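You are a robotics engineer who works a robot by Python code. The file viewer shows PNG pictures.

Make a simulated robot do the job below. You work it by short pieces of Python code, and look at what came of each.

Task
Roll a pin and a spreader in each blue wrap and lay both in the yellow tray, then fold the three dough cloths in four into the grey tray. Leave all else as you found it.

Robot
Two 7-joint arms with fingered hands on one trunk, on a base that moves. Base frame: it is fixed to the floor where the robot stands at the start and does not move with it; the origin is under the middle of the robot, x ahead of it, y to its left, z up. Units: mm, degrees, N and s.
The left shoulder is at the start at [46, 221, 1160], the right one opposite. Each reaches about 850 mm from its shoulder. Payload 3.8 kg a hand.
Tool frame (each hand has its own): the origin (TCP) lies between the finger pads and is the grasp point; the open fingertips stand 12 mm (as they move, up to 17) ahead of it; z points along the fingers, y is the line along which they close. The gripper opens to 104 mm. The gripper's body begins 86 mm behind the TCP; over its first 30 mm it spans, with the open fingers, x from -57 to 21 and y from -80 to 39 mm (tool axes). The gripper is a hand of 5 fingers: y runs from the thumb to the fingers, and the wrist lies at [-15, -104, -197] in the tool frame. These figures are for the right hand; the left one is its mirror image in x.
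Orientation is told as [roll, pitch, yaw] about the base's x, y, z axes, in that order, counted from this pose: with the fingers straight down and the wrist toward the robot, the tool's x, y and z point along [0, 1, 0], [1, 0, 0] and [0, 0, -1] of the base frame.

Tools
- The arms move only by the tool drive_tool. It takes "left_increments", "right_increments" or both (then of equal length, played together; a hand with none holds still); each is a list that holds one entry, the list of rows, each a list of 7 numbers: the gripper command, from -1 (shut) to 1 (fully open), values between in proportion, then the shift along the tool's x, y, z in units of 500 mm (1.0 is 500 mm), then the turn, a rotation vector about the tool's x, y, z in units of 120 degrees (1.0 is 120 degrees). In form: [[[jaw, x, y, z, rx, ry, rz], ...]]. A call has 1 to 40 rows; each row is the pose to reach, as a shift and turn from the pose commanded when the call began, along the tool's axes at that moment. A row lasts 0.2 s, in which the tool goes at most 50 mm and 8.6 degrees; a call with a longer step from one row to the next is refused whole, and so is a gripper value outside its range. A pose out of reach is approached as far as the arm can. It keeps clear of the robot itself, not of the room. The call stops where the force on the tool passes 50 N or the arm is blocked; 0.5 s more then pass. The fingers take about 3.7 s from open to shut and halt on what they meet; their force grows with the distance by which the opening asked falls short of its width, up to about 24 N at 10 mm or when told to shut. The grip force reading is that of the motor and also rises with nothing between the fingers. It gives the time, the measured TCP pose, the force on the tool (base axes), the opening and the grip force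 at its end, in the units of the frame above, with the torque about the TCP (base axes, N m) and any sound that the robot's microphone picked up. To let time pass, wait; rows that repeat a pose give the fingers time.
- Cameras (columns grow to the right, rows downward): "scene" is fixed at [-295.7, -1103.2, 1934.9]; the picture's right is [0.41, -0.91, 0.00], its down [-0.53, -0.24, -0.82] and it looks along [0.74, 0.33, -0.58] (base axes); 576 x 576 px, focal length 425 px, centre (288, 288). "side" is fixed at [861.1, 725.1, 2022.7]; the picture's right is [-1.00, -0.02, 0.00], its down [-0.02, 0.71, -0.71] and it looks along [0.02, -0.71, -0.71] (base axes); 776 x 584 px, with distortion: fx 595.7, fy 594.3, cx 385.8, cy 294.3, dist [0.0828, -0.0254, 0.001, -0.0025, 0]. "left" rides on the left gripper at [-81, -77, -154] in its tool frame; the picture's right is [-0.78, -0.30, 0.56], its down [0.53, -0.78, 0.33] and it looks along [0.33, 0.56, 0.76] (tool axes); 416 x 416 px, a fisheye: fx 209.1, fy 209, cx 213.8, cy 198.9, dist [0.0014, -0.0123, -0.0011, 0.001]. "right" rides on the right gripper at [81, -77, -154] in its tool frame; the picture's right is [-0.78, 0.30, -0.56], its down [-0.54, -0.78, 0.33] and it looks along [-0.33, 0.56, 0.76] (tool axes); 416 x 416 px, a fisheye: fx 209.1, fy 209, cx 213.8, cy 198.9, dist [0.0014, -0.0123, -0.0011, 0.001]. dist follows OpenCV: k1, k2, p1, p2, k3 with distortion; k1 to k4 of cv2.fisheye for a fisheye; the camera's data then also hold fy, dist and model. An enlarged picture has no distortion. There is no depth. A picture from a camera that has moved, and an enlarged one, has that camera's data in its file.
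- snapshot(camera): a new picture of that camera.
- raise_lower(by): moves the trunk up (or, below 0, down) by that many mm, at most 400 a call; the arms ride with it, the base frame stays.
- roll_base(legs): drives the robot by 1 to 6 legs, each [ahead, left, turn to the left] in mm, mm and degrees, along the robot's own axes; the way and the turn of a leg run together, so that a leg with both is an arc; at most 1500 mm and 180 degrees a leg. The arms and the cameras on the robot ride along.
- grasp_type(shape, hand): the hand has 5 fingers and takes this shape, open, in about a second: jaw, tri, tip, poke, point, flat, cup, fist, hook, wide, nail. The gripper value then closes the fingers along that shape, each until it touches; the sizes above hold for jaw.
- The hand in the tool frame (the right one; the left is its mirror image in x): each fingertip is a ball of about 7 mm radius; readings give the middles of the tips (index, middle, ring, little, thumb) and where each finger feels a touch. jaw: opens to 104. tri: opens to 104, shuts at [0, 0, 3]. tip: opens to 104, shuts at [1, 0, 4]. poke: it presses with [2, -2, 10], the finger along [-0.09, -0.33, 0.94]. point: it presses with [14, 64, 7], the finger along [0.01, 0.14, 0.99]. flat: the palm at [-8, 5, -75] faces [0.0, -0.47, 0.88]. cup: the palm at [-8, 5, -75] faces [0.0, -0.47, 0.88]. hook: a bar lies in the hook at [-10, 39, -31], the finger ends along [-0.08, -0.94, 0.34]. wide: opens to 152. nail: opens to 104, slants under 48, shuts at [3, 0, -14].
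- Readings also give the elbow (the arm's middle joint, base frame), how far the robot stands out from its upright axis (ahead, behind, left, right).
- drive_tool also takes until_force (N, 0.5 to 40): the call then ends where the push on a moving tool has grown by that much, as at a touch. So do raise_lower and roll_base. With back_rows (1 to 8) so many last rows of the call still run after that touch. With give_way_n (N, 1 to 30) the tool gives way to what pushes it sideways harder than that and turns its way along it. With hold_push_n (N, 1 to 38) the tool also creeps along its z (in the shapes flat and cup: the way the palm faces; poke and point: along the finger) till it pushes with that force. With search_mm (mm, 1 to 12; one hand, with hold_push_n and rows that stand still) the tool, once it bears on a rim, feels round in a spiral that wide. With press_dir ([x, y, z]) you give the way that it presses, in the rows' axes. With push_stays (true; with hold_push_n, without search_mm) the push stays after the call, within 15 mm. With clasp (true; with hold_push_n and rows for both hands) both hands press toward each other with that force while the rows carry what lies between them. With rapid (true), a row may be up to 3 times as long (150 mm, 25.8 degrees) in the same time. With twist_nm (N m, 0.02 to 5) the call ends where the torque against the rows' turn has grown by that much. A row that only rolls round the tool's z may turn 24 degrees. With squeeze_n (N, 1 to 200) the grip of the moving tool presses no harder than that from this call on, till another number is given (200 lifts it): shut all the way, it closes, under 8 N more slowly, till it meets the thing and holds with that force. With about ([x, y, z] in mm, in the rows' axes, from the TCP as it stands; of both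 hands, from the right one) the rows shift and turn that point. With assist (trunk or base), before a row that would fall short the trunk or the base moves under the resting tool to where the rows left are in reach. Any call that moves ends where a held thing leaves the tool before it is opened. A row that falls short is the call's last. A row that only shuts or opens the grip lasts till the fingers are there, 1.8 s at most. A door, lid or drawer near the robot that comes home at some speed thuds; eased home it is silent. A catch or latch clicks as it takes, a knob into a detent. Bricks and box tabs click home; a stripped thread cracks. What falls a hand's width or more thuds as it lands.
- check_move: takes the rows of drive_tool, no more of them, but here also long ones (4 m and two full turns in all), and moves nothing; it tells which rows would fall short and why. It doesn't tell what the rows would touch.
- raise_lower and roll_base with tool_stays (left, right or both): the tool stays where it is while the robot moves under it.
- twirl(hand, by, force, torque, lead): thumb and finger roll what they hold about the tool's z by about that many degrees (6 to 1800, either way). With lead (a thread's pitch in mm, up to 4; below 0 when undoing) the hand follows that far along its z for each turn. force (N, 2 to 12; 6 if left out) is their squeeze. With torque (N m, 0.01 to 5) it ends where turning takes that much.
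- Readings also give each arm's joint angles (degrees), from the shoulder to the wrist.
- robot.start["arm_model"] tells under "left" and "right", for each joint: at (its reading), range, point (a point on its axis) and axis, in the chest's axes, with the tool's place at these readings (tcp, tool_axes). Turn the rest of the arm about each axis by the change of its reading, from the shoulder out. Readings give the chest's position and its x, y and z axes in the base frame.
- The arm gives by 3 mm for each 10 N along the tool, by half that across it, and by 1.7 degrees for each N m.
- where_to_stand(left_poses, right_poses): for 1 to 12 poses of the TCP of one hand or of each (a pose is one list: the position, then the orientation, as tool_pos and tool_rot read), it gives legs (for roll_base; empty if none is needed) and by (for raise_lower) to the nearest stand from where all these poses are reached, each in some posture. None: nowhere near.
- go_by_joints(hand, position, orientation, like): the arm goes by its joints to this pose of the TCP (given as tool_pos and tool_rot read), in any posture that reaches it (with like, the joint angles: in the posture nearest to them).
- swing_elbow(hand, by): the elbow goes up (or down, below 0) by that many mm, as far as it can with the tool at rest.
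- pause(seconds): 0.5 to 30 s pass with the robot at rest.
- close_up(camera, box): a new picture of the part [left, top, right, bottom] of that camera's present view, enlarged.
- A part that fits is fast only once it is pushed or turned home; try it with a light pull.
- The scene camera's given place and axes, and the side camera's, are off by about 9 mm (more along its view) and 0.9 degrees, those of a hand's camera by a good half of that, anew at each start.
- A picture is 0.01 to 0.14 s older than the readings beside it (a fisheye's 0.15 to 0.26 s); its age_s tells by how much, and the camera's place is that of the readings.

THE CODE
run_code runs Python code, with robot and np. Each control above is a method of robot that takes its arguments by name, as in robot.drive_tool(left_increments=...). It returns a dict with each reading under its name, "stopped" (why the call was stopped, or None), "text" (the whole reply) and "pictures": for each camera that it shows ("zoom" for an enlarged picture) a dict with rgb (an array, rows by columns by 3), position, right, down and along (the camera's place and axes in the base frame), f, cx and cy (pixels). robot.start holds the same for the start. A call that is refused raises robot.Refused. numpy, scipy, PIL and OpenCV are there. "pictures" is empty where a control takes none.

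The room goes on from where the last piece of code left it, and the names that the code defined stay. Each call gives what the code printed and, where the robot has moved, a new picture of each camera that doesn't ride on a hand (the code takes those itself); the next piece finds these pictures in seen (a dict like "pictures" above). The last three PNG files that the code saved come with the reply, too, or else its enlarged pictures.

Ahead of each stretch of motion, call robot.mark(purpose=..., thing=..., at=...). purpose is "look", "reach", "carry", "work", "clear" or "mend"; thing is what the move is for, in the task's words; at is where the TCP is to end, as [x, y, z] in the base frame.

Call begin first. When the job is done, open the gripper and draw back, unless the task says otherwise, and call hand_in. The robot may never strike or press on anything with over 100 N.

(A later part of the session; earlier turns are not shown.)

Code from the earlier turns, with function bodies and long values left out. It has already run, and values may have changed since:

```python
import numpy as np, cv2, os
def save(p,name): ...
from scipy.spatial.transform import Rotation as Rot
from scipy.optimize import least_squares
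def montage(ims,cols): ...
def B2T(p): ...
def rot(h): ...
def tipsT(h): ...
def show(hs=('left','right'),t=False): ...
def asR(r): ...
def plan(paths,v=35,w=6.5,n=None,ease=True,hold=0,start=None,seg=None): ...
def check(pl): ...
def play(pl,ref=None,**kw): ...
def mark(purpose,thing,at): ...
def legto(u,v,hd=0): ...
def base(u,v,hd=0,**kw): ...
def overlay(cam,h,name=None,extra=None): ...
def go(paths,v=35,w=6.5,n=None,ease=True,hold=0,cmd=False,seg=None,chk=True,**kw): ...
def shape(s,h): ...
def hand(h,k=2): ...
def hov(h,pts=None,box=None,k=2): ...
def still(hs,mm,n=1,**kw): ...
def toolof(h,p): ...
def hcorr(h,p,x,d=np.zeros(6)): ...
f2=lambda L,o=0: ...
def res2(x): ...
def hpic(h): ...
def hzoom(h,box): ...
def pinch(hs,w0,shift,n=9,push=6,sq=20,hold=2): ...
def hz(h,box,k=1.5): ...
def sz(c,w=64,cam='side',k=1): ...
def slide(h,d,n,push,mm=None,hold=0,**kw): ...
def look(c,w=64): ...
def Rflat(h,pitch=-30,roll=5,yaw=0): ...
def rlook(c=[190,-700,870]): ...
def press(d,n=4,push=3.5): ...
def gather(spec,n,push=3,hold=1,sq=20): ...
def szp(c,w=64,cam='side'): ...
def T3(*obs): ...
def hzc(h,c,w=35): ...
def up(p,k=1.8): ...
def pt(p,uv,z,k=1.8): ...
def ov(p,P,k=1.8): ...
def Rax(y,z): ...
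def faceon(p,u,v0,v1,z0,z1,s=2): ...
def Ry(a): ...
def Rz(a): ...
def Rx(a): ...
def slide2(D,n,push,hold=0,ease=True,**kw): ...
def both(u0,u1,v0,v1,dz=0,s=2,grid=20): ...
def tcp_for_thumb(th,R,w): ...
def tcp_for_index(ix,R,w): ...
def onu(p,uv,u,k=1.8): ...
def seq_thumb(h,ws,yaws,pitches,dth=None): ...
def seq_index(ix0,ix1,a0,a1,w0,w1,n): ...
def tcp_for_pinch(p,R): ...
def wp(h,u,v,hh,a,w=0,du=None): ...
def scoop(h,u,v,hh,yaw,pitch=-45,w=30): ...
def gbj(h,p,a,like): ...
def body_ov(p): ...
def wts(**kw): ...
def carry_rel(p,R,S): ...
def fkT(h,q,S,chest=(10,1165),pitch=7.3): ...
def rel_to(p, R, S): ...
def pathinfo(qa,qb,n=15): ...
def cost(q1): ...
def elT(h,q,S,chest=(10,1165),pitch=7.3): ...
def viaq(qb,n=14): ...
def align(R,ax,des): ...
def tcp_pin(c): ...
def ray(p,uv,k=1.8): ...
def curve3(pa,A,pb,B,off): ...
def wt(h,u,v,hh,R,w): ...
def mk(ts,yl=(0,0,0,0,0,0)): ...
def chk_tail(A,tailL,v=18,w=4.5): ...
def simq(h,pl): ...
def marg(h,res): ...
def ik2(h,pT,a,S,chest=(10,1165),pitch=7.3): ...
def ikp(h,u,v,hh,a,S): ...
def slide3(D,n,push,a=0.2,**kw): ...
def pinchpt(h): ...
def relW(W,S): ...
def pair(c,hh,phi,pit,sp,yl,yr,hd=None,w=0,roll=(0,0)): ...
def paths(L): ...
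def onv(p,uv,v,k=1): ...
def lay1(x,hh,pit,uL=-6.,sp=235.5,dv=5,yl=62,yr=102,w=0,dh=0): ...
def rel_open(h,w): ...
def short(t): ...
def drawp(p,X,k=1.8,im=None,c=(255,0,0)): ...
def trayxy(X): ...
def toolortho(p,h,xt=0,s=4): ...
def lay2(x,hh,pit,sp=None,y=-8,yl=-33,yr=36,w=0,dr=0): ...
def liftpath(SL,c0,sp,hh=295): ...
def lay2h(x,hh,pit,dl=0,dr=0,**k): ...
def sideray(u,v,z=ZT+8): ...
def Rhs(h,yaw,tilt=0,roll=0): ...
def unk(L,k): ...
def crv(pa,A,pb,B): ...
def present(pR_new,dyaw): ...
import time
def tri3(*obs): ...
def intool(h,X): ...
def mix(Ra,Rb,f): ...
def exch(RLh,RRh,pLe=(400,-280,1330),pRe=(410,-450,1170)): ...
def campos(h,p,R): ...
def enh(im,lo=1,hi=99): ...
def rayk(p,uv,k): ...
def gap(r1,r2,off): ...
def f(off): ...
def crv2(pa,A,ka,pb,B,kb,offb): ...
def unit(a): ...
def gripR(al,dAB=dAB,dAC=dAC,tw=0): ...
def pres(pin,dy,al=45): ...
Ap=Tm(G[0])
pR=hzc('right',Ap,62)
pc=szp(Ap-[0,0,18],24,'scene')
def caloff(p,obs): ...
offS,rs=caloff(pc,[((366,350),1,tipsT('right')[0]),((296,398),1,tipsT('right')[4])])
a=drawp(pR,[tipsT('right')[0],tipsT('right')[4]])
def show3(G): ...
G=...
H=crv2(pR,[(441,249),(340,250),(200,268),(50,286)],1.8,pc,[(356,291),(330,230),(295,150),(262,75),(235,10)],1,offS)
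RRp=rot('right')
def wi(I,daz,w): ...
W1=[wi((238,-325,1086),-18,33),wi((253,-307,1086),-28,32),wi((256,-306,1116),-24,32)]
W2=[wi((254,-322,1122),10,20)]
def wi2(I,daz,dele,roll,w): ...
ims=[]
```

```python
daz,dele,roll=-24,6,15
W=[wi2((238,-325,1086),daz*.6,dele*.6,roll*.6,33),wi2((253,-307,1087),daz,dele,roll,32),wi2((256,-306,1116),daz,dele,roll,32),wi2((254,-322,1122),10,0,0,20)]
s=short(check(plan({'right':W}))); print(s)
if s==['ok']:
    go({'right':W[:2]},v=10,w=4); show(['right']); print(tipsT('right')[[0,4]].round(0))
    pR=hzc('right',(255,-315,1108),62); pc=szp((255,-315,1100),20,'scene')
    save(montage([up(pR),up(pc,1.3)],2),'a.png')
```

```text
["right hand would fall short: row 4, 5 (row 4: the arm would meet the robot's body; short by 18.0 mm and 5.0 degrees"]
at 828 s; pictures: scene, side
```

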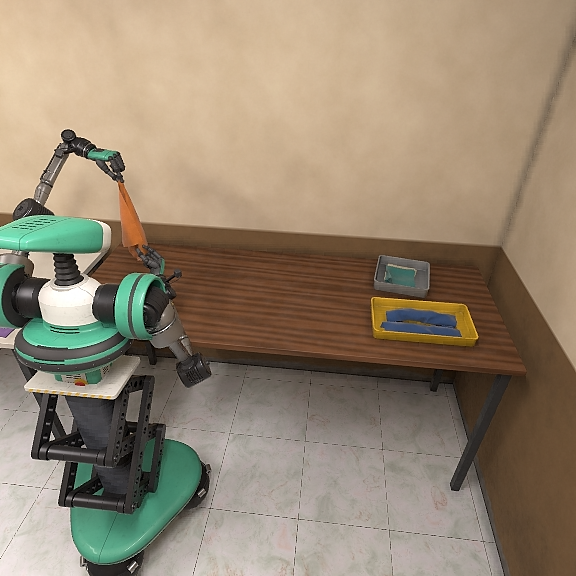

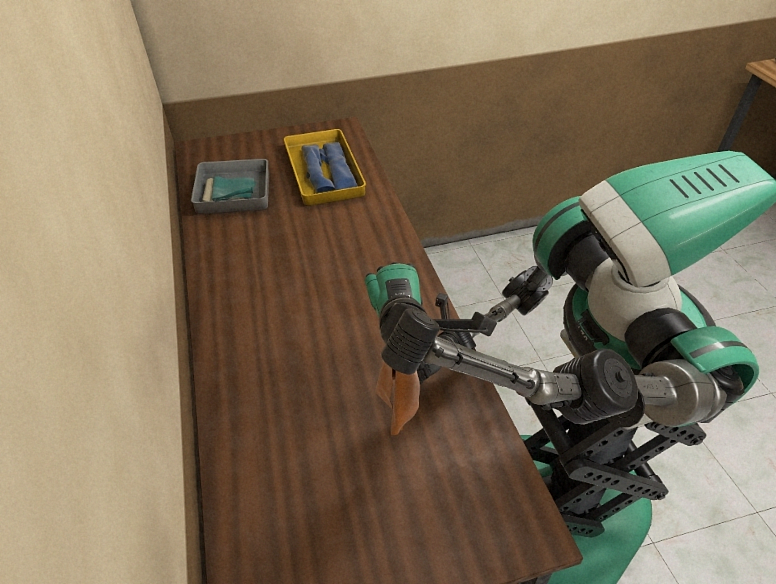

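```python
def mk(daz,dele,roll): return [wi2((238,-325,1086),daz*.6,dele*.6,roll*.6,33),wi2((253,-307,1087),daz,dele,roll,32),wi2((256,-306,1116),daz,dele,roll,32),wi2((254,-322,1122),10,0,0,20)]
for daz in(-24,-18,-12):
    for dele in(-10,-4,4,10,16):
        out=[]
        for roll in(-15,-5,5,15,25):
            W=mk(daz,dele,roll); s=short(check(plan({'right':W},v=10,w=4))); out.append('OK' if s==['ok'] else '--')
        print(daz,dele,out)
```

```text
-24 -10 ['--', 'OK', 'OK', 'OK', 'OK']
-24 -4 ['OK', '--', '--', 'OK', 'OK']
-24 4 ['OK', 'OK', 'OK', '--', 'OK']
-24 10 ['OK', 'OK', 'OK', 'OK', '--']
-24 16 ['OK', 'OK', 'OK', 'OK', 'OK']
-18 -10 ['--', 'OK', 'OK', 'OK', 'OK']
-18 -4 ['OK', '--', 'OK', 'OK', 'OK']
-18 4 ['OK', 'OK', 'OK', 'OK', 'OK']
-18 10 ['OK', 'OK', 'OK', 'OK', 'OK']
-18 16 ['OK', 'OK', 'OK', 'OK', 'OK']
-12 -10 ['OK', 'OK', 'OK', 'OK', 'OK']
-12 -4 ['OK', 'OK', 'OK', 'OK', 'OK']
-12 4 ['OK', 'OK', 'OK', 'OK', 'OK']
-12 10 ['OK', 'OK', 'OK', 'OK', 'OK']
-12 16 ['OK', 'OK', 'OK', 'OK', 'OK']
at 828 s; pictures: scene, side
```

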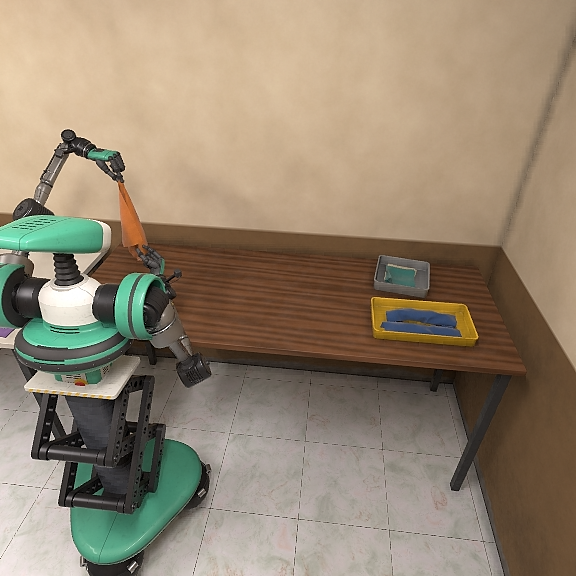

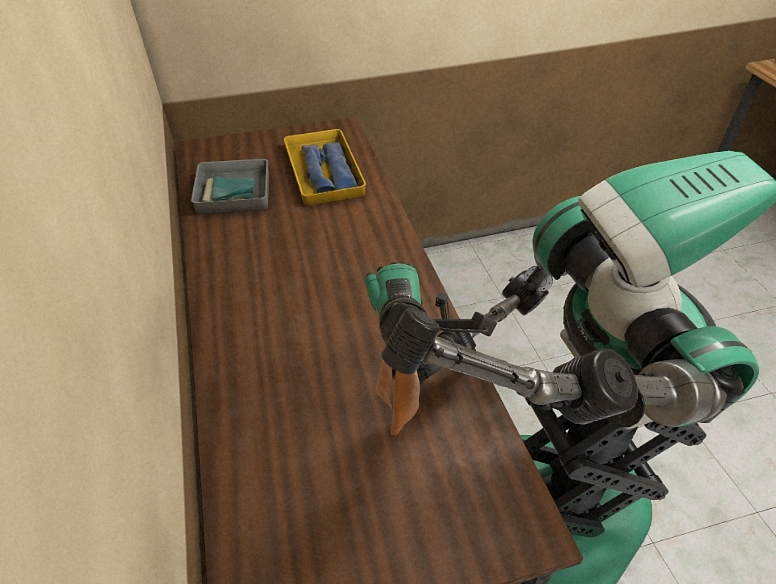

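```python
daz,dele,roll=-18,8,10; W=mk(daz,dele,roll)
go({'right':W[:2]},v=10,w=4); show(['right']); print(tipsT('right')[[0,4]].round(0))
pR=hzc('right',(255,-315,1108),62); pc=szp((255,-315,1100),20,'scene')
save(montage([up(pR),up(pc,1.3)],2),'a.png')
```

```text
t 831.8 stopped None stand [-258.3 -328.4    0.7]
  right [ 230.2 -303.9 1090.7] [140.3  16.9 -14.2] F [0.3 1.5 0.4] w 33.0 gf 0.1 elb [-172. -594.  873.] q [9, 12, -38, 118, 90, 22, 50]
   right joints allow a turn about the tool's z of: [190.0, -360.0] | stops so far: 2, the hardest at 69 N
[[ 254. -307. 1086.]
 [ 209. -297. 1100.]]
at 832 s; pictures: scene, side, a.png
```

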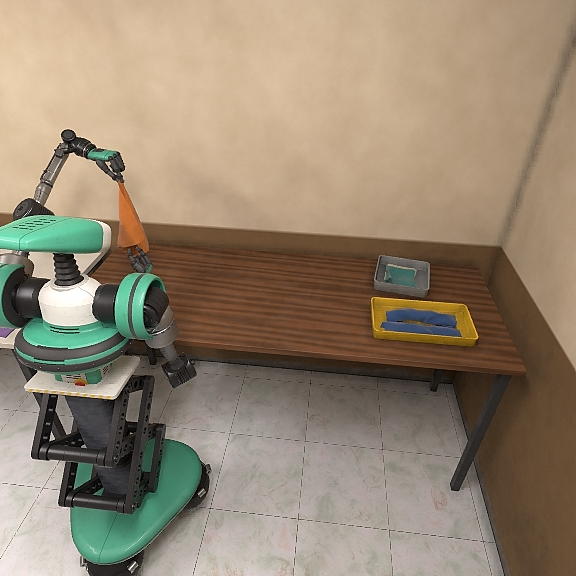

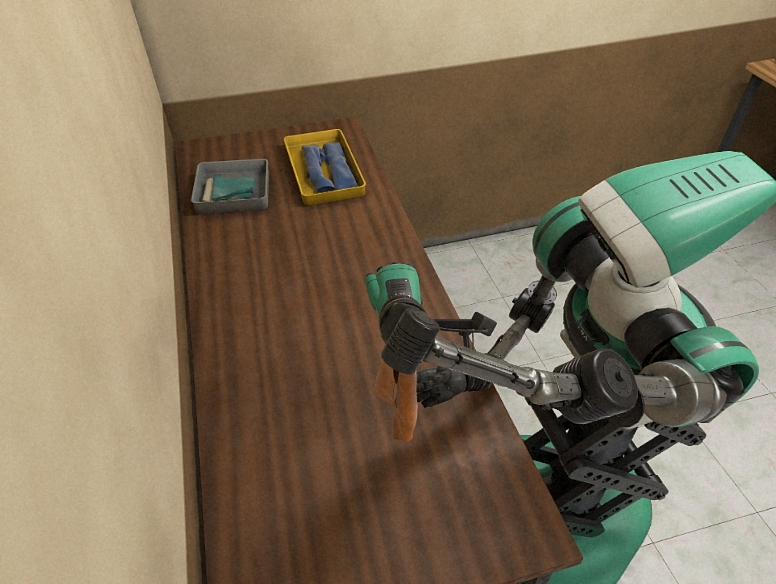

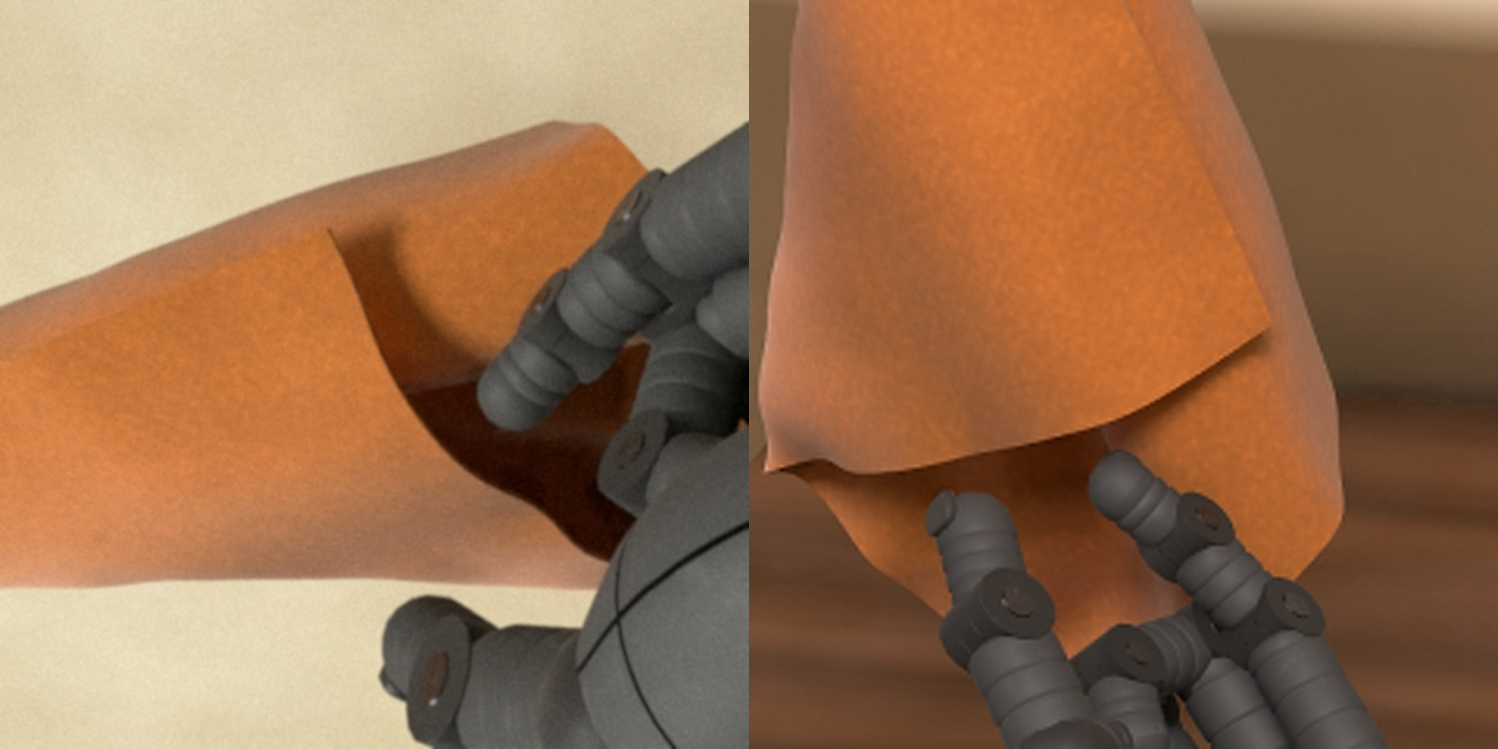

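```python
time.sleep(3.5)
pR=hzc('right',(255,-315,1108),62); pc=szp((255,-315,1100),20,'scene')
save(montage([up(pR),up(pc,1.3)],2),'a.png')
pL=hzc('left',(250,-315,1095),45); save(up(pL),'b.png')
```

```text
at 833 s; pictures: a.png, b.png
```

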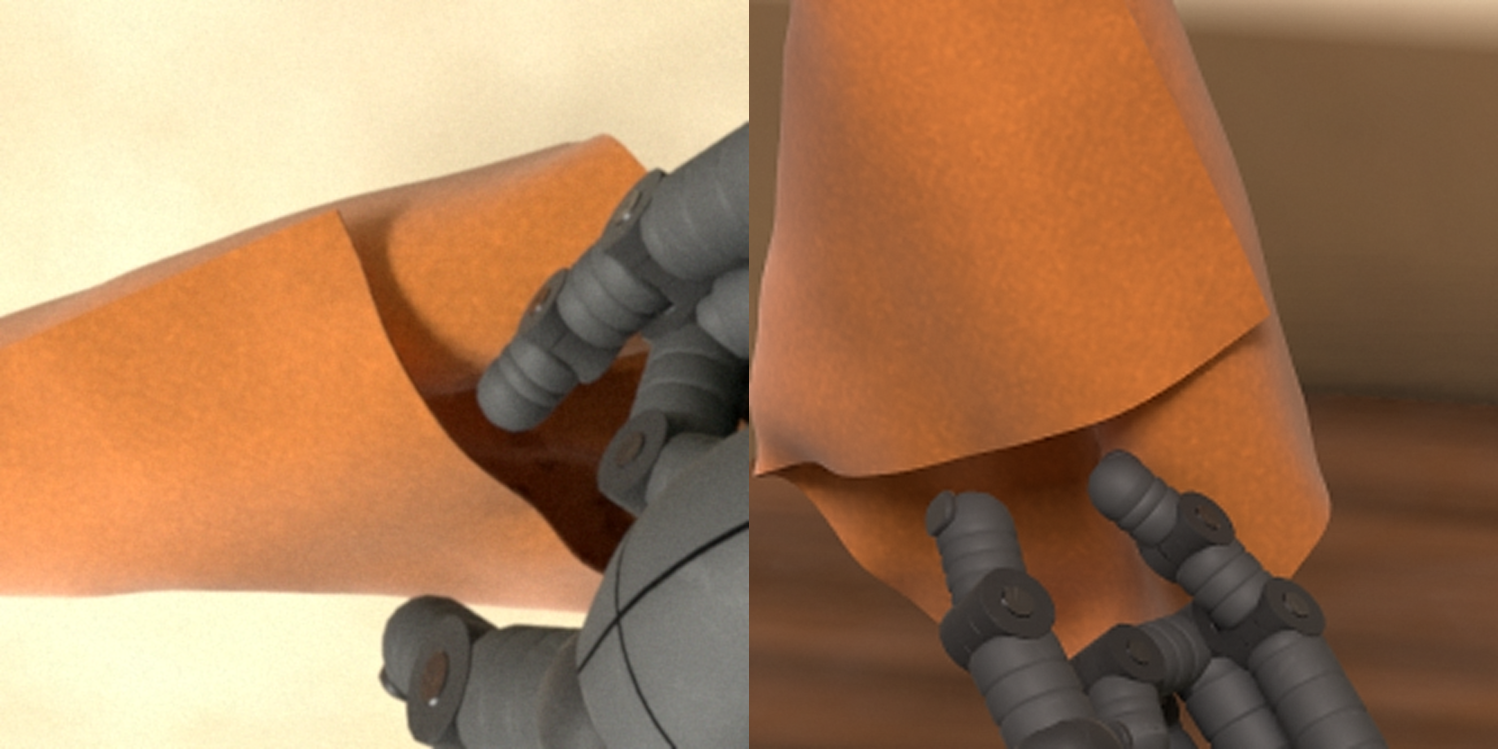

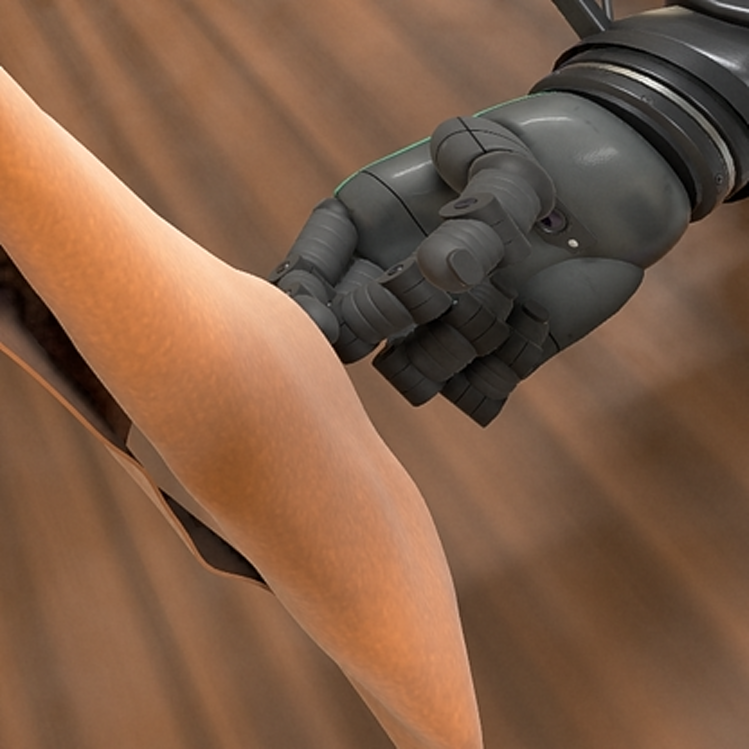

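```python
pR=hzc('right',(255,-315,1108),62); pc=szp((255,-315,1100),20,'scene')
offS,rs=caloff(pc,[((368,481),1.3,tipsT('right')[0]),((222,524),1.3,tipsT('right')[4])]); print(offS.round(1),rs)
G=crv2(pR,[(338,211),(355,250),(375,310),(400,365),(435,420),(480,468),(535,508)],1.8,pc,[(521,314),(470,350),(415,388),(350,422),(270,447),(190,467),(115,476),(60,462)],1.3,offS)
H=crv2(pR,[(338,211),(240,250),(130,295),(20,340)],1.8,pc,[(521,314),(480,230),(435,130),(385,10)],1.3,offS)
print(tipsT('right')[0].round(0),B2T(pR['position']).round(0))
for nm,p,uv,k,off in(('right',pR,(420,393),1.8,0),('scene',pc,(350,435),1.3,offS)):
    o,d=rayk(p,uv,k); o=o+off; print(nm,'fold silhouette',[(o+d*(u-o[0])/d[0]).round(0).tolist() for u in(250,265,280,295)])
save(montage([up(pR),up(pc,1.3)],2),'a.png')
```

```text
[-11.4  -4.9  14.2] [ 0.2 -0.3  0.1 -0.2  0.3 -0.1 -0.2 -0.1  0.3]
(338, 211) [ 277. -335. 1115.] 0.2
(355, 250) [ 271. -330. 1112.] 0.1
(375, 310) [ 261. -323. 1109.] 0.0
(400, 365) [ 255. -316. 1106.] 0.4
(435, 420) [ 250. -306. 1102.] 0.4
(480, 468) [ 250. -293. 1097.] 0.0
(535, 508) [ 253. -278. 1090.] 0.1
(338, 211) [ 290. -328. 1120.] 0.0
(240, 250) [ 288. -324. 1142.] 0.1
(130, 295) [ 293. -314. 1172.] 0.1
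(20, 340) [ 274. -320. 1187.] 2.4
[ 254. -307. 1086.] [ 102. -438. 1049.]
right fold silhouette [[250.0, -313.0, 1102.0], [265.0, -300.0, 1108.0], [280.0, -287.0, 1113.0], [295.0, -274.0, 1119.0]]
scene fold silhouette [[250.0, -307.0, 1099.0], [265.0, -299.0, 1090.0], [280.0, -291.0, 1081.0], [295.0, -283.0, 1072.0]]
at 833 s; pictures: a.png
```

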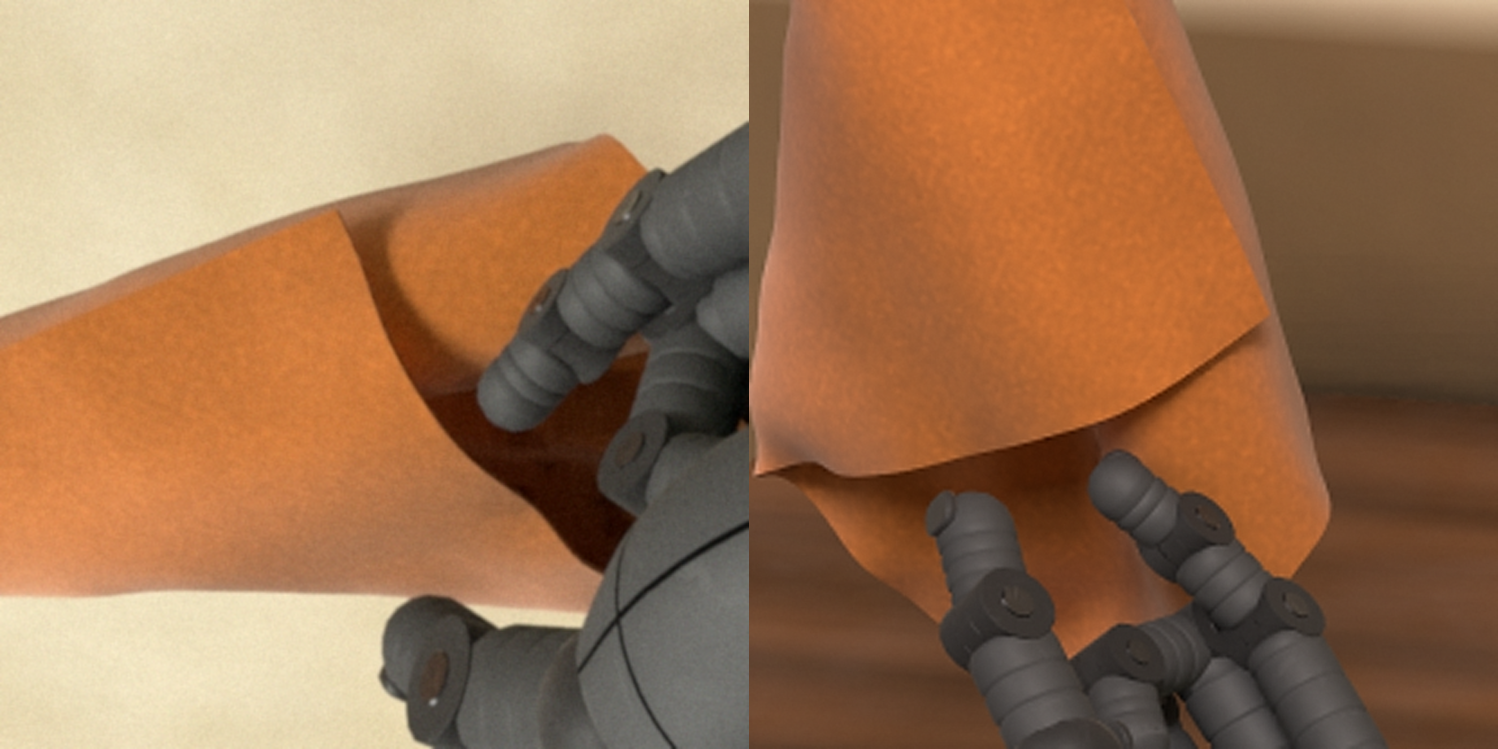

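```python
W=[wi2((264,-305,1092),-16,8,10,32),wi2((266,-307,1119),-8,5,8,30),wi2((267,-322,1124),14,-4,2,26)]
s=short(check(plan({'right':W},v=8,w=4))); print(s)
if s==['ok']:
    go({'right':W},v=8,w=4); show(['right']); print(tipsT('right')[[0,4]].round(0)); time.sleep(2)
    pR=hzc('right',(260,-322,1118),55); pc=szp((265,-320,1105),20,'scene')
    save(montage([up(pR),up(pc,1.3)],2),'a.png')
    pL=hzc('left',(255,-320,1110),40); save(up(pL),'b.png')
```

```text
['ok']
t 835.8 stopped None stand [-258.3 -328.4    0.7]
  right [ 247.9 -328.6 1126.8] [126.4  13.9   8.8] F [0.2 1.8 0.5] w 25.3 gf 0.0 elb [ -96. -709.  940.] q [27, 36, -34, 117, 129, -6, 42]
   right joints allow a turn about the tool's z of: [160.0, -40.0] | stops so far: 2, the hardest at 69 N
[[ 268. -323. 1125.]
 [ 228. -329. 1134.]]
at 836 s; pictures: scene, side, a.png, b.png
```

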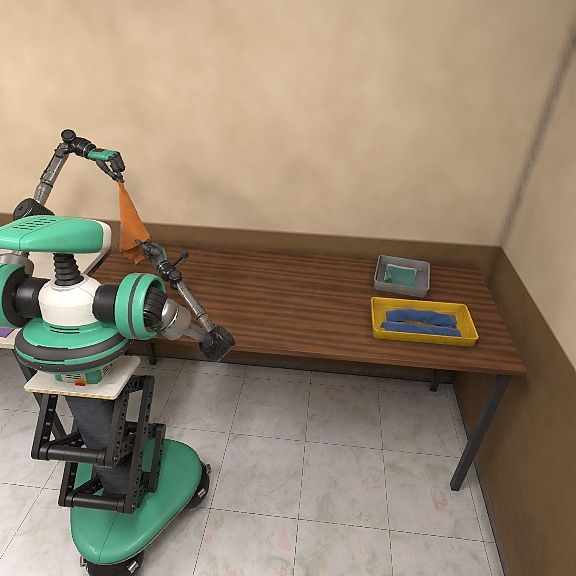

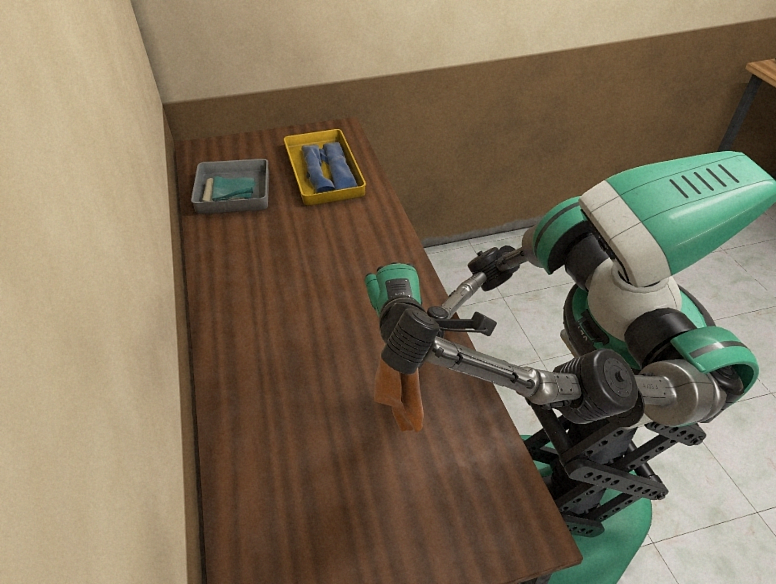

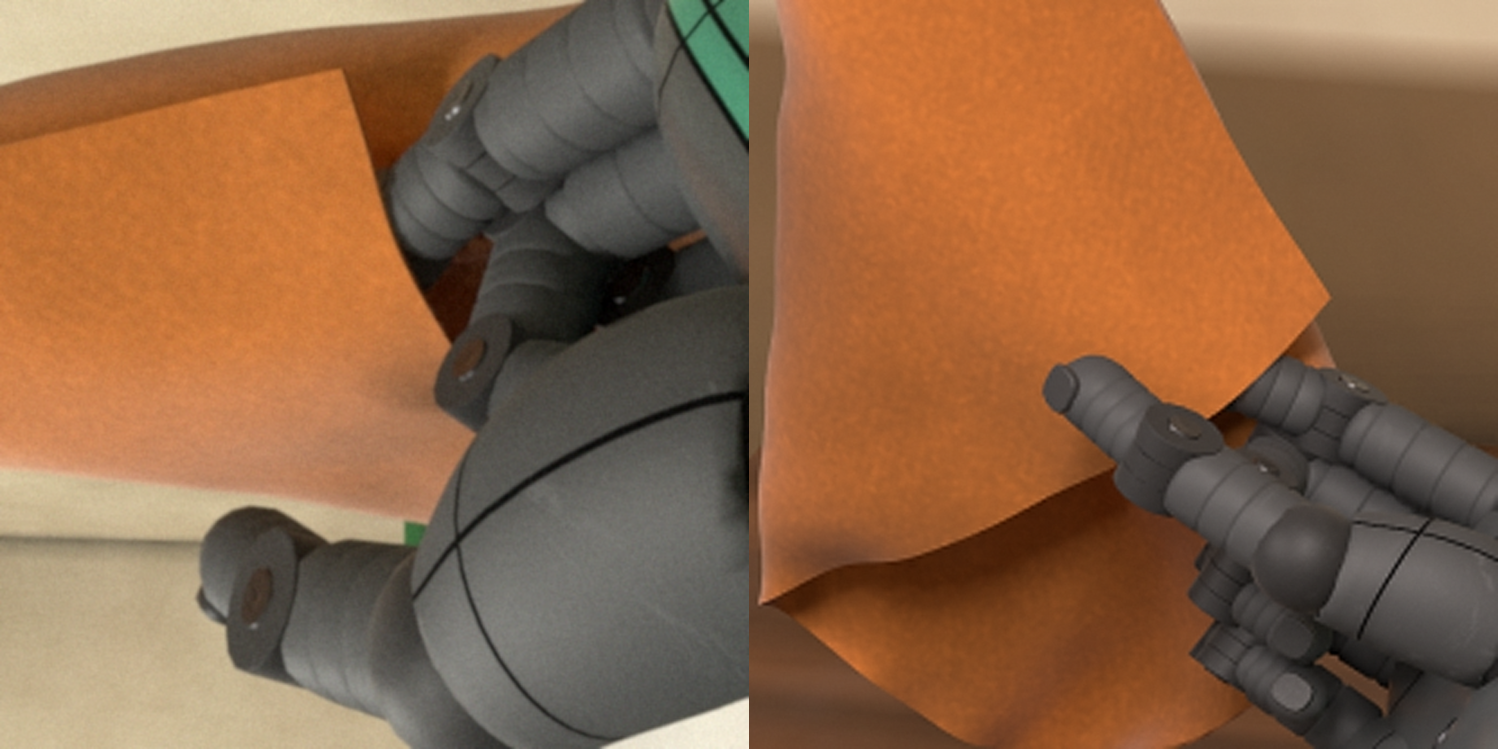

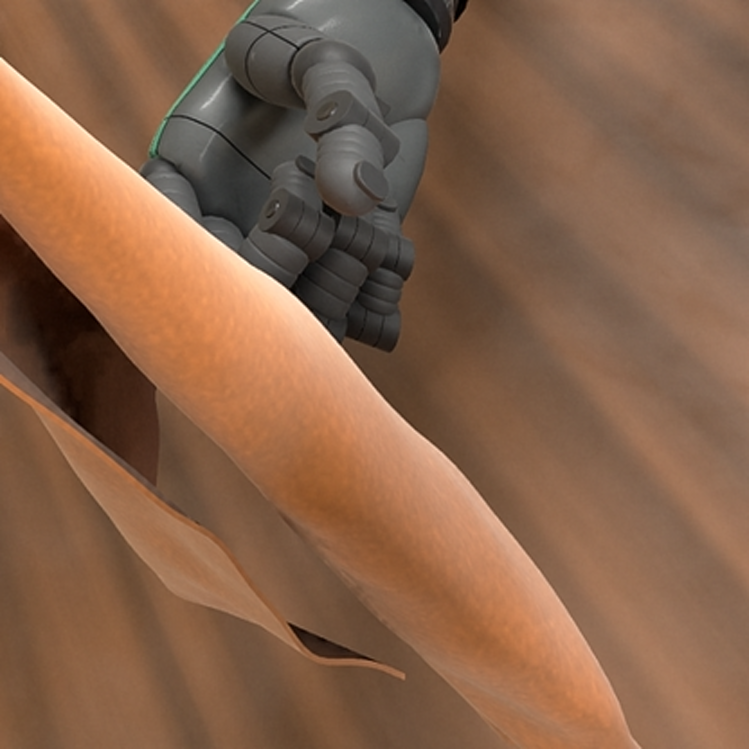

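```python
offS,rs=caloff(pc,[((345,385),1.3,tipsT('right')[4])]); print(offS.round(1),rs)
G=crv2(pR,[(342,69),(360,125),(382,195),(405,260),(450,340)],1.8,pc,[(582,298),(540,348),(490,395),(440,432),(365,470),(280,505)],1.3,offS); show3(G)
H=crv2(pR,[(342,69),(240,88),(130,112),(20,140)],1.8,pc,[(582,298),(530,225),(480,130),(420,5)],1.3,offS); show3(H)
print(intool('right',tipsT('right')[0]),intool('right',tipsT('right')[4]))
a=drawp(pR,[tipsT('right')[0],tipsT('right')[4]]); b=drawp(pc,[tipsT('right')[0]-offS,tipsT('right')[4]-offS],k=1.3); save(montage([a,b],2),'a.png')
```

```text
[1.5 3.8 6. ] [0.  0.  0.  0.  0.1 0.1]
(342, 69) [ 291. -353. 1123.] 1.2
(360, 125) [ 283. -351. 1121.] 0.4
(382, 195) [ 274. -347. 1117.] 0.1
(405, 260) [ 267. -343. 1114.] 0.1
(450, 340) [ 259. -332. 1107.] 0.3
   tool [ 23.3  38.4 -21.4]
   tool [ 17.7  32.1 -21.3]
   tool [ 10.5  25.  -20.4]
   tool [  3.   19.2 -18.7]
   tool [-10.6  15.2 -14.1]
(342, 69) [ 293. -350. 1124.] 0.1
(240, 88) [ 294. -342. 1139.] 0.1
(130, 112) [ 291. -338. 1156.] 0.3
(20, 140) [ 286. -338. 1172.] 0.4
   tool [ 22.2  40.5 -18.9]
   tool [29.9 39.2 -3.3]
   tool [40.2 33.2  9.5]
   tool [51.1 24.4 19.2]
[ 0.7 20.4  4.1] [  0.1 -21.3   3.7]
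at 836 s; pictures: a.png
```

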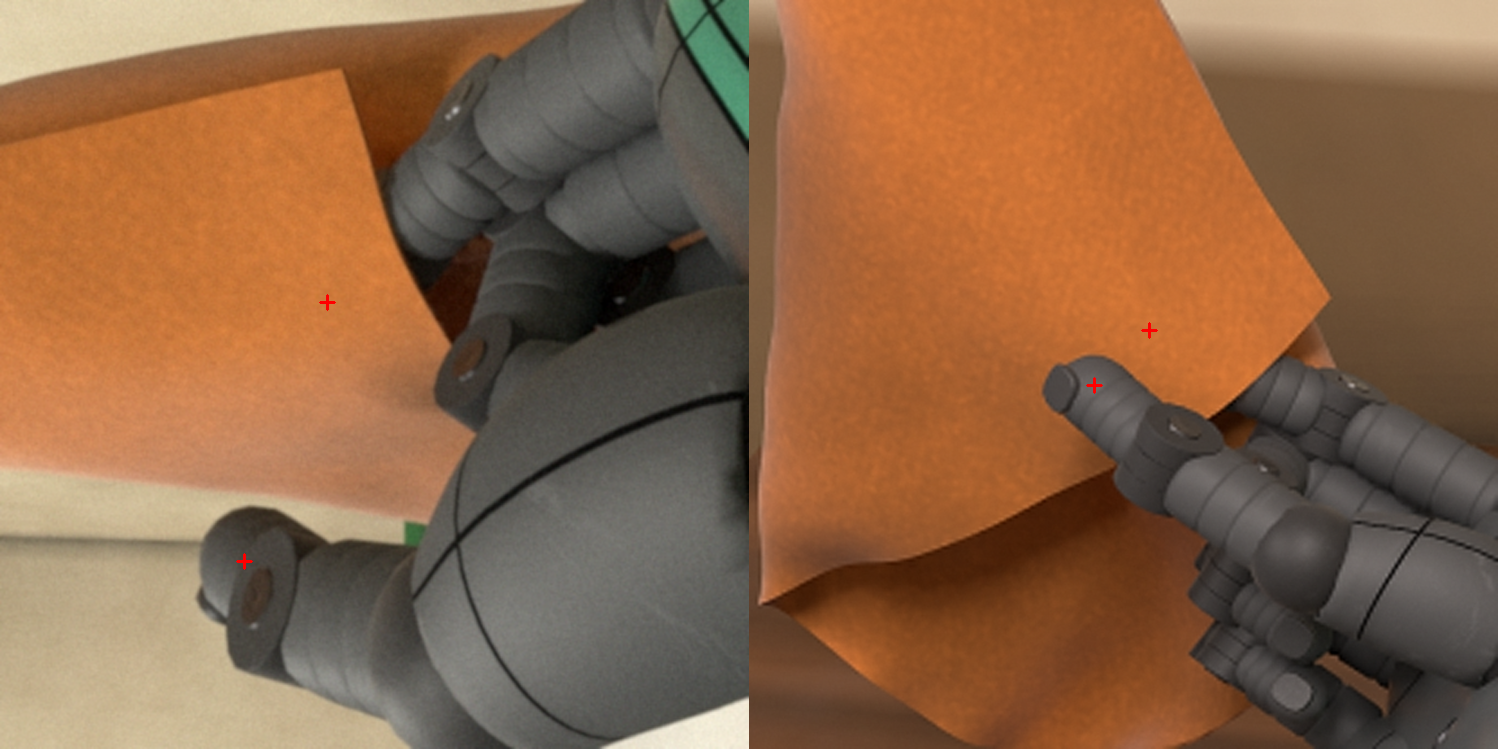

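```python
W=[wi2((286,-334,1126),26,-8,0,22)]
s=short(check(plan({'right':W},v=6,w=3))); print(s)
if s==['ok']:
    go({'right':W},v=6,w=3); show(['right']); print(tipsT('right')[[0,4]].round(0)); time.sleep(2)
    pR=hzc('right',(278,-335,1120),55); pc=szp((280,-330,1110),20,'scene')
    a=drawp(pR,[tipsT('right')[0],tipsT('right')[4]]); b=drawp(pc,[tipsT('right')[0]-offS,tipsT('right')[4]-offS],k=1.3); save(montage([a,b],2),'a.png')
```

```text
['ok']
t 837.9 stopped None stand [-258.3 -328.4    0.7]
  right [ 270.1 -342.9 1128.4] [122.6  12.9  18.7] F [0.3 1.8 0.1] w 20.9 gf 0.0 elb [ -70. -704.  951.] q [34, 35, -30, 106, 134, -26, 40]
   right joints allow a turn about the tool's z of: [140.0, -140.0] | stops so far: 2, the hardest at 69 N
[[ 286. -334. 1127.]
 [ 253. -346. 1135.]]
at 839 s; pictures: scene, side, a.png
```

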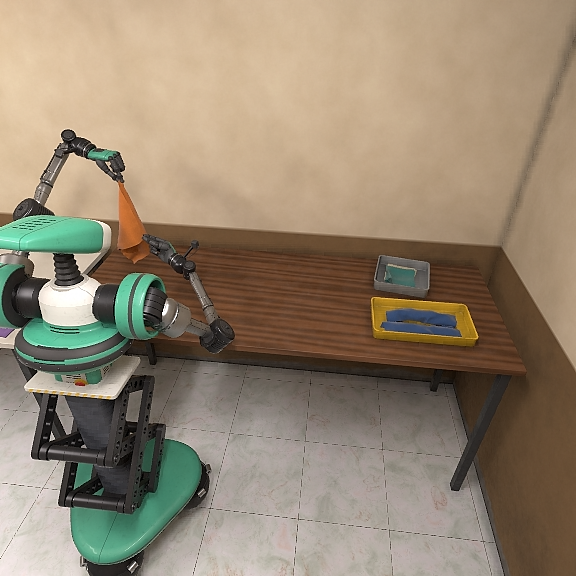

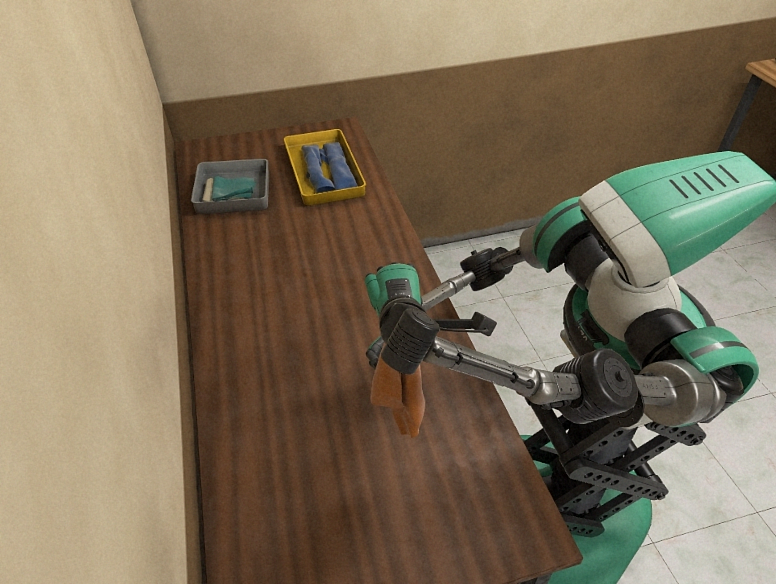

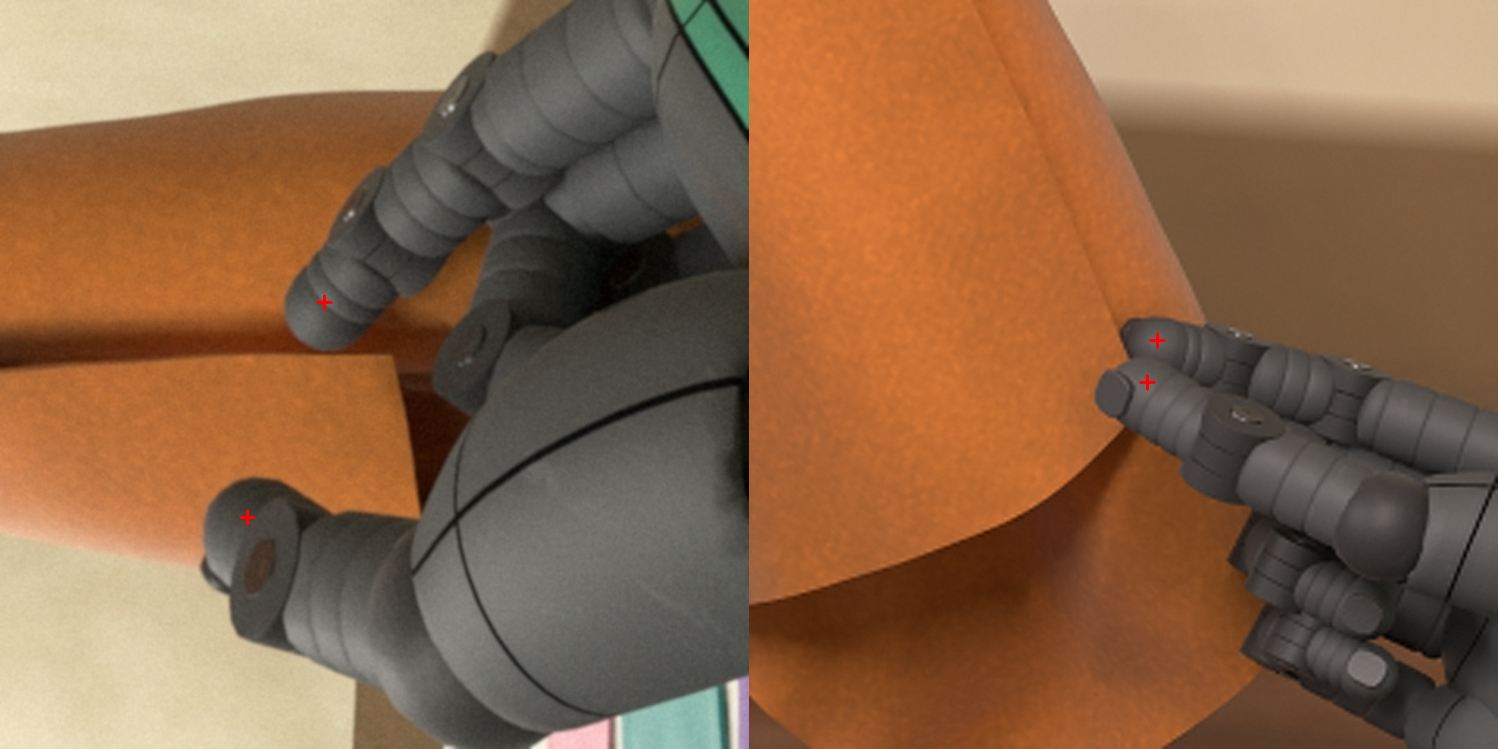

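```python
time.sleep(1)
pR=hzc('right',(278,-335,1120),55); pc=szp((280,-330,1110),20,'scene')
offS,rs=caloff(pc,[((378,393),1.3,tipsT('right')[4]),((398,342),1.3,tipsT('right')[0])]); print(offS.round(1),rs)
G=crv2(pR,[(391,355),(403,400),(412,455),(420,512)],1.8,pc,[(420,380),(408,394),(380,428),(330,475),(260,520),(150,562),(10,603)],1.3,offS); show3(G)
H=crv2(pR,[(391,355),(300,354),(200,358),(20,372)],1.8,pc,[(420,420),(408,392),(375,322),(330,225),(280,110),(225,0)],1.3,offS); show3(H)
print(intool('right',tipsT('right')[0]),intool('right',tipsT('right')[4]))
a=drawp(pR,[tipsT('right')[0],tipsT('right')[4]]); b=drawp(pc,[tipsT('right')[0]-offS,tipsT('right')[4]-offS],k=1.3); save(montage([a,b],2),'a.png')
pL=hzc('left',(270,-325,1110),45); save(up(pL),'b.png')
```

```text
[17.8  8.3 -1.5] [ 0.8 -0.9  0.6 -0.8  0.9 -0.6  0.4  0.2 -0. ]
(391, 355) [ 279. -336. 1116.] 0.2
(403, 400) [ 273. -333. 1114.] 0.1
(412, 455) [ 265. -330. 1112.] 0.3
(420, 512) [ 257. -325. 1110.] 0.3
   tool [-10.1  13.   -1.6]
   tool [-15.5   8.6   0.3]
   tool [-21.5   3.    3.3]
   tool [-28.   -2.7   6.9]
(391, 355) [ 278. -340. 1117.] 0.0
(300, 354) [ 278. -337. 1130.] 0.1
(200, 358) [ 276. -334. 1145.] 0.6
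(20, 372) [ 272. -330. 1173.] 0.6
   tool [-8.3 11.2 -4.7]
   tool [1.2 8.5 4.8]
   tool [11.9  4.4 14.8]
   tool [31.  -3.9 34. ]
[ 0.1 18.   4.4] [  1.1 -18.    3.5]
at 839 s; pictures: a.png, b.png
```

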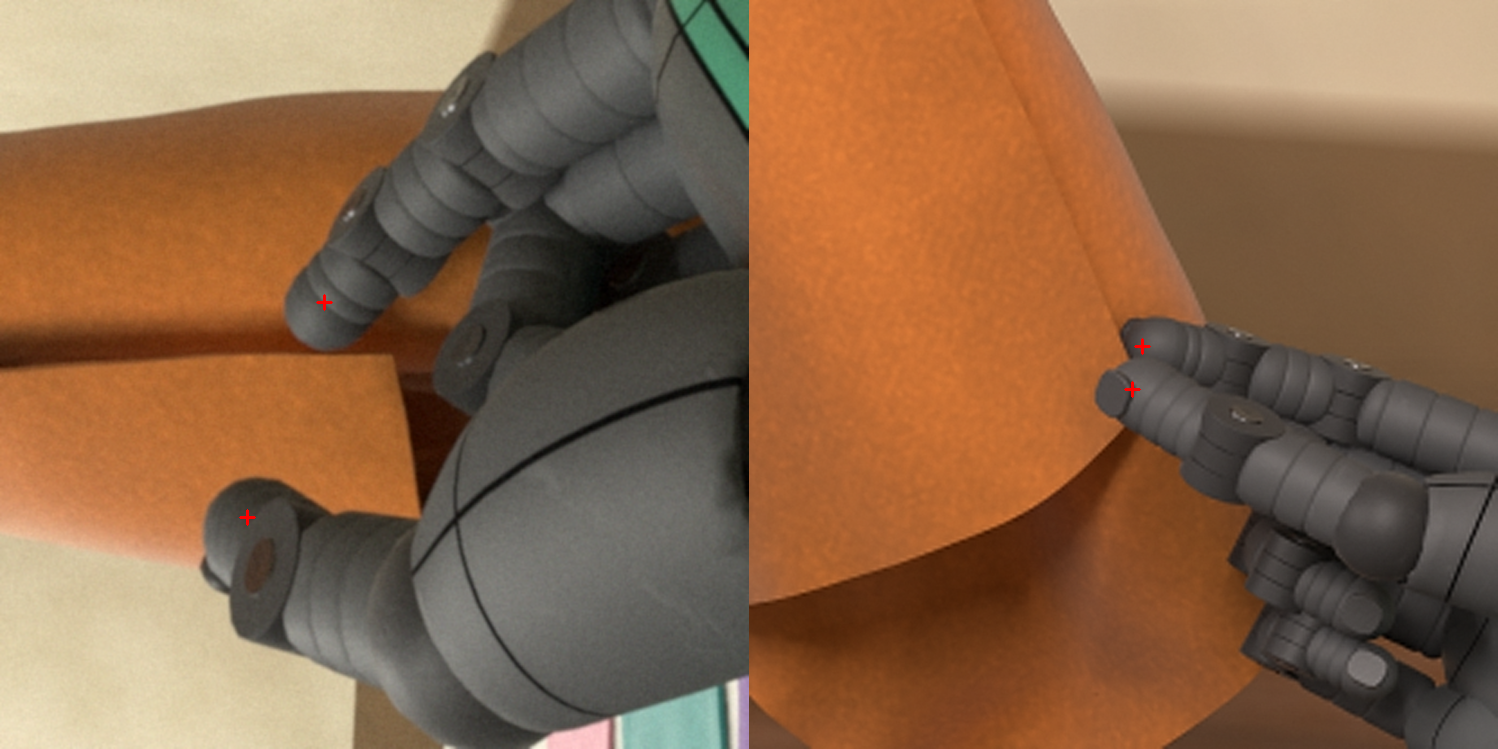

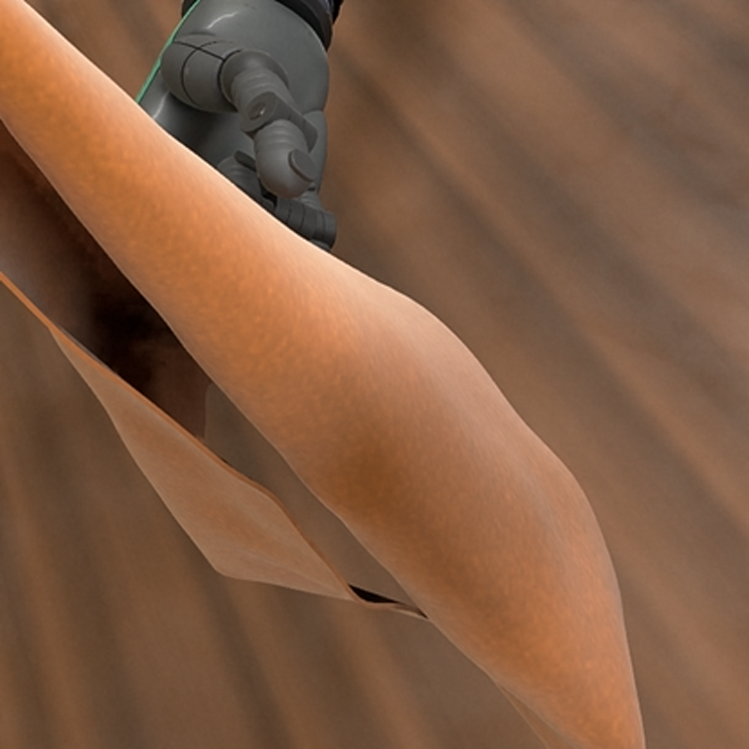

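```python
dAC2=unit(H[-1]-H[0]); dAB2=unit(G[2]-G[0]); dAB2=unit(dAB2-dAC2*(dAB2@dAC2)); print(dAC2.round(2),dAB2.round(2))
for al,da in[(25,-18),(30,-25),(35,-25),(35,-32)]:
    Rg=Rz(da)@gripR(al,dAB2,dAC2)
    W=[(tcp_for_index((290,-331,1127),Rg,20),Rg,20),(tcp_for_index((268,-321,1127),Rg,20),Rg,20)]
    print(al,da,'az',np.degrees(np.arctan2(Rg[1,2],Rg[0,2])).round(0),'el',np.degrees(np.arcsin(Rg[2,2])).round(0),Rg[:,1].round(2),(W[1][0]+Rg@[-15,-104,-197]).round(0),short(check(plan({'right':W},v=7,w=5))))
```

```text
[-0.11  0.17  0.98] [-0.9   0.41 -0.17]
25 -18 az 135.0 el 15.0 [ 0.68  0.72 -0.11] [ 318. -545. 1074.] ['ok']
30 -25 az 127.0 el 20.0 [ 0.77  0.63 -0.11] [ 285. -545. 1058.] ['ok']
35 -25 az 126.0 el 25.0 [ 0.77  0.63 -0.11] [ 278. -540. 1043.] ['ok']
35 -32 az 119.0 el 25.0 [ 0.84  0.53 -0.11] [ 252. -540. 1043.] ['ok']
at 839 s; pictures: scene, side
```

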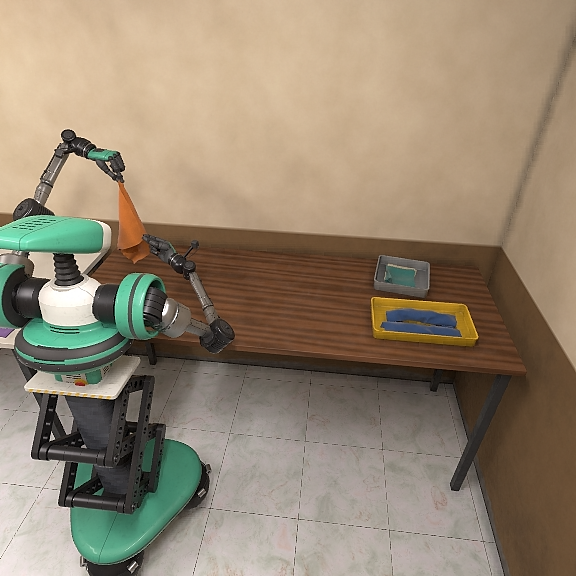

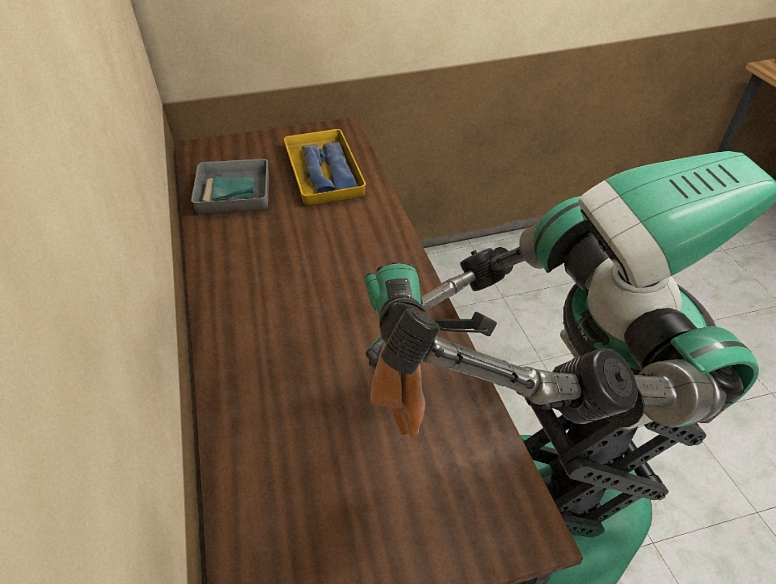

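```python
Rg=Rz(-20)@gripR(25,dAB2,dAC2)
go({'right':[(tcp_for_index((292,-333,1127),Rg,22),Rg,22)]},v=9,w=5); show(['right']); print(tipsT('right')[[0,4]].round(0)); time.sleep(2)
pR=hzc('right',(278,-335,1120),50); pc=szp((280,-330,1110),20,'scene')
a=drawp(pR,[tipsT('right')[0],tipsT('right')[4]]); b=drawp(pc,[tipsT('right')[0]-offS,tipsT('right')[4]-offS],k=1.3); save(montage([a,b],2),'a.png')
```

```text
t 841.0 stopped None stand [-258.3 -328.4    0.7]
  right [ 282.  -348.2 1127.8] [105.    6.3  44.4] F [0.5 1.5 0. ] w 20.9 gf 0.1 elb [  24. -652. 1009.] q [58, 24, -34, 69, 136, -74, 28]
   right joints allow a turn about the tool's z of: [70.0, -80.0] | stops so far: 2, the hardest at 69 N
[[ 292. -333. 1127.]
 [ 267. -358. 1132.]]
at 841 s; pictures: scene, side, a.png
```

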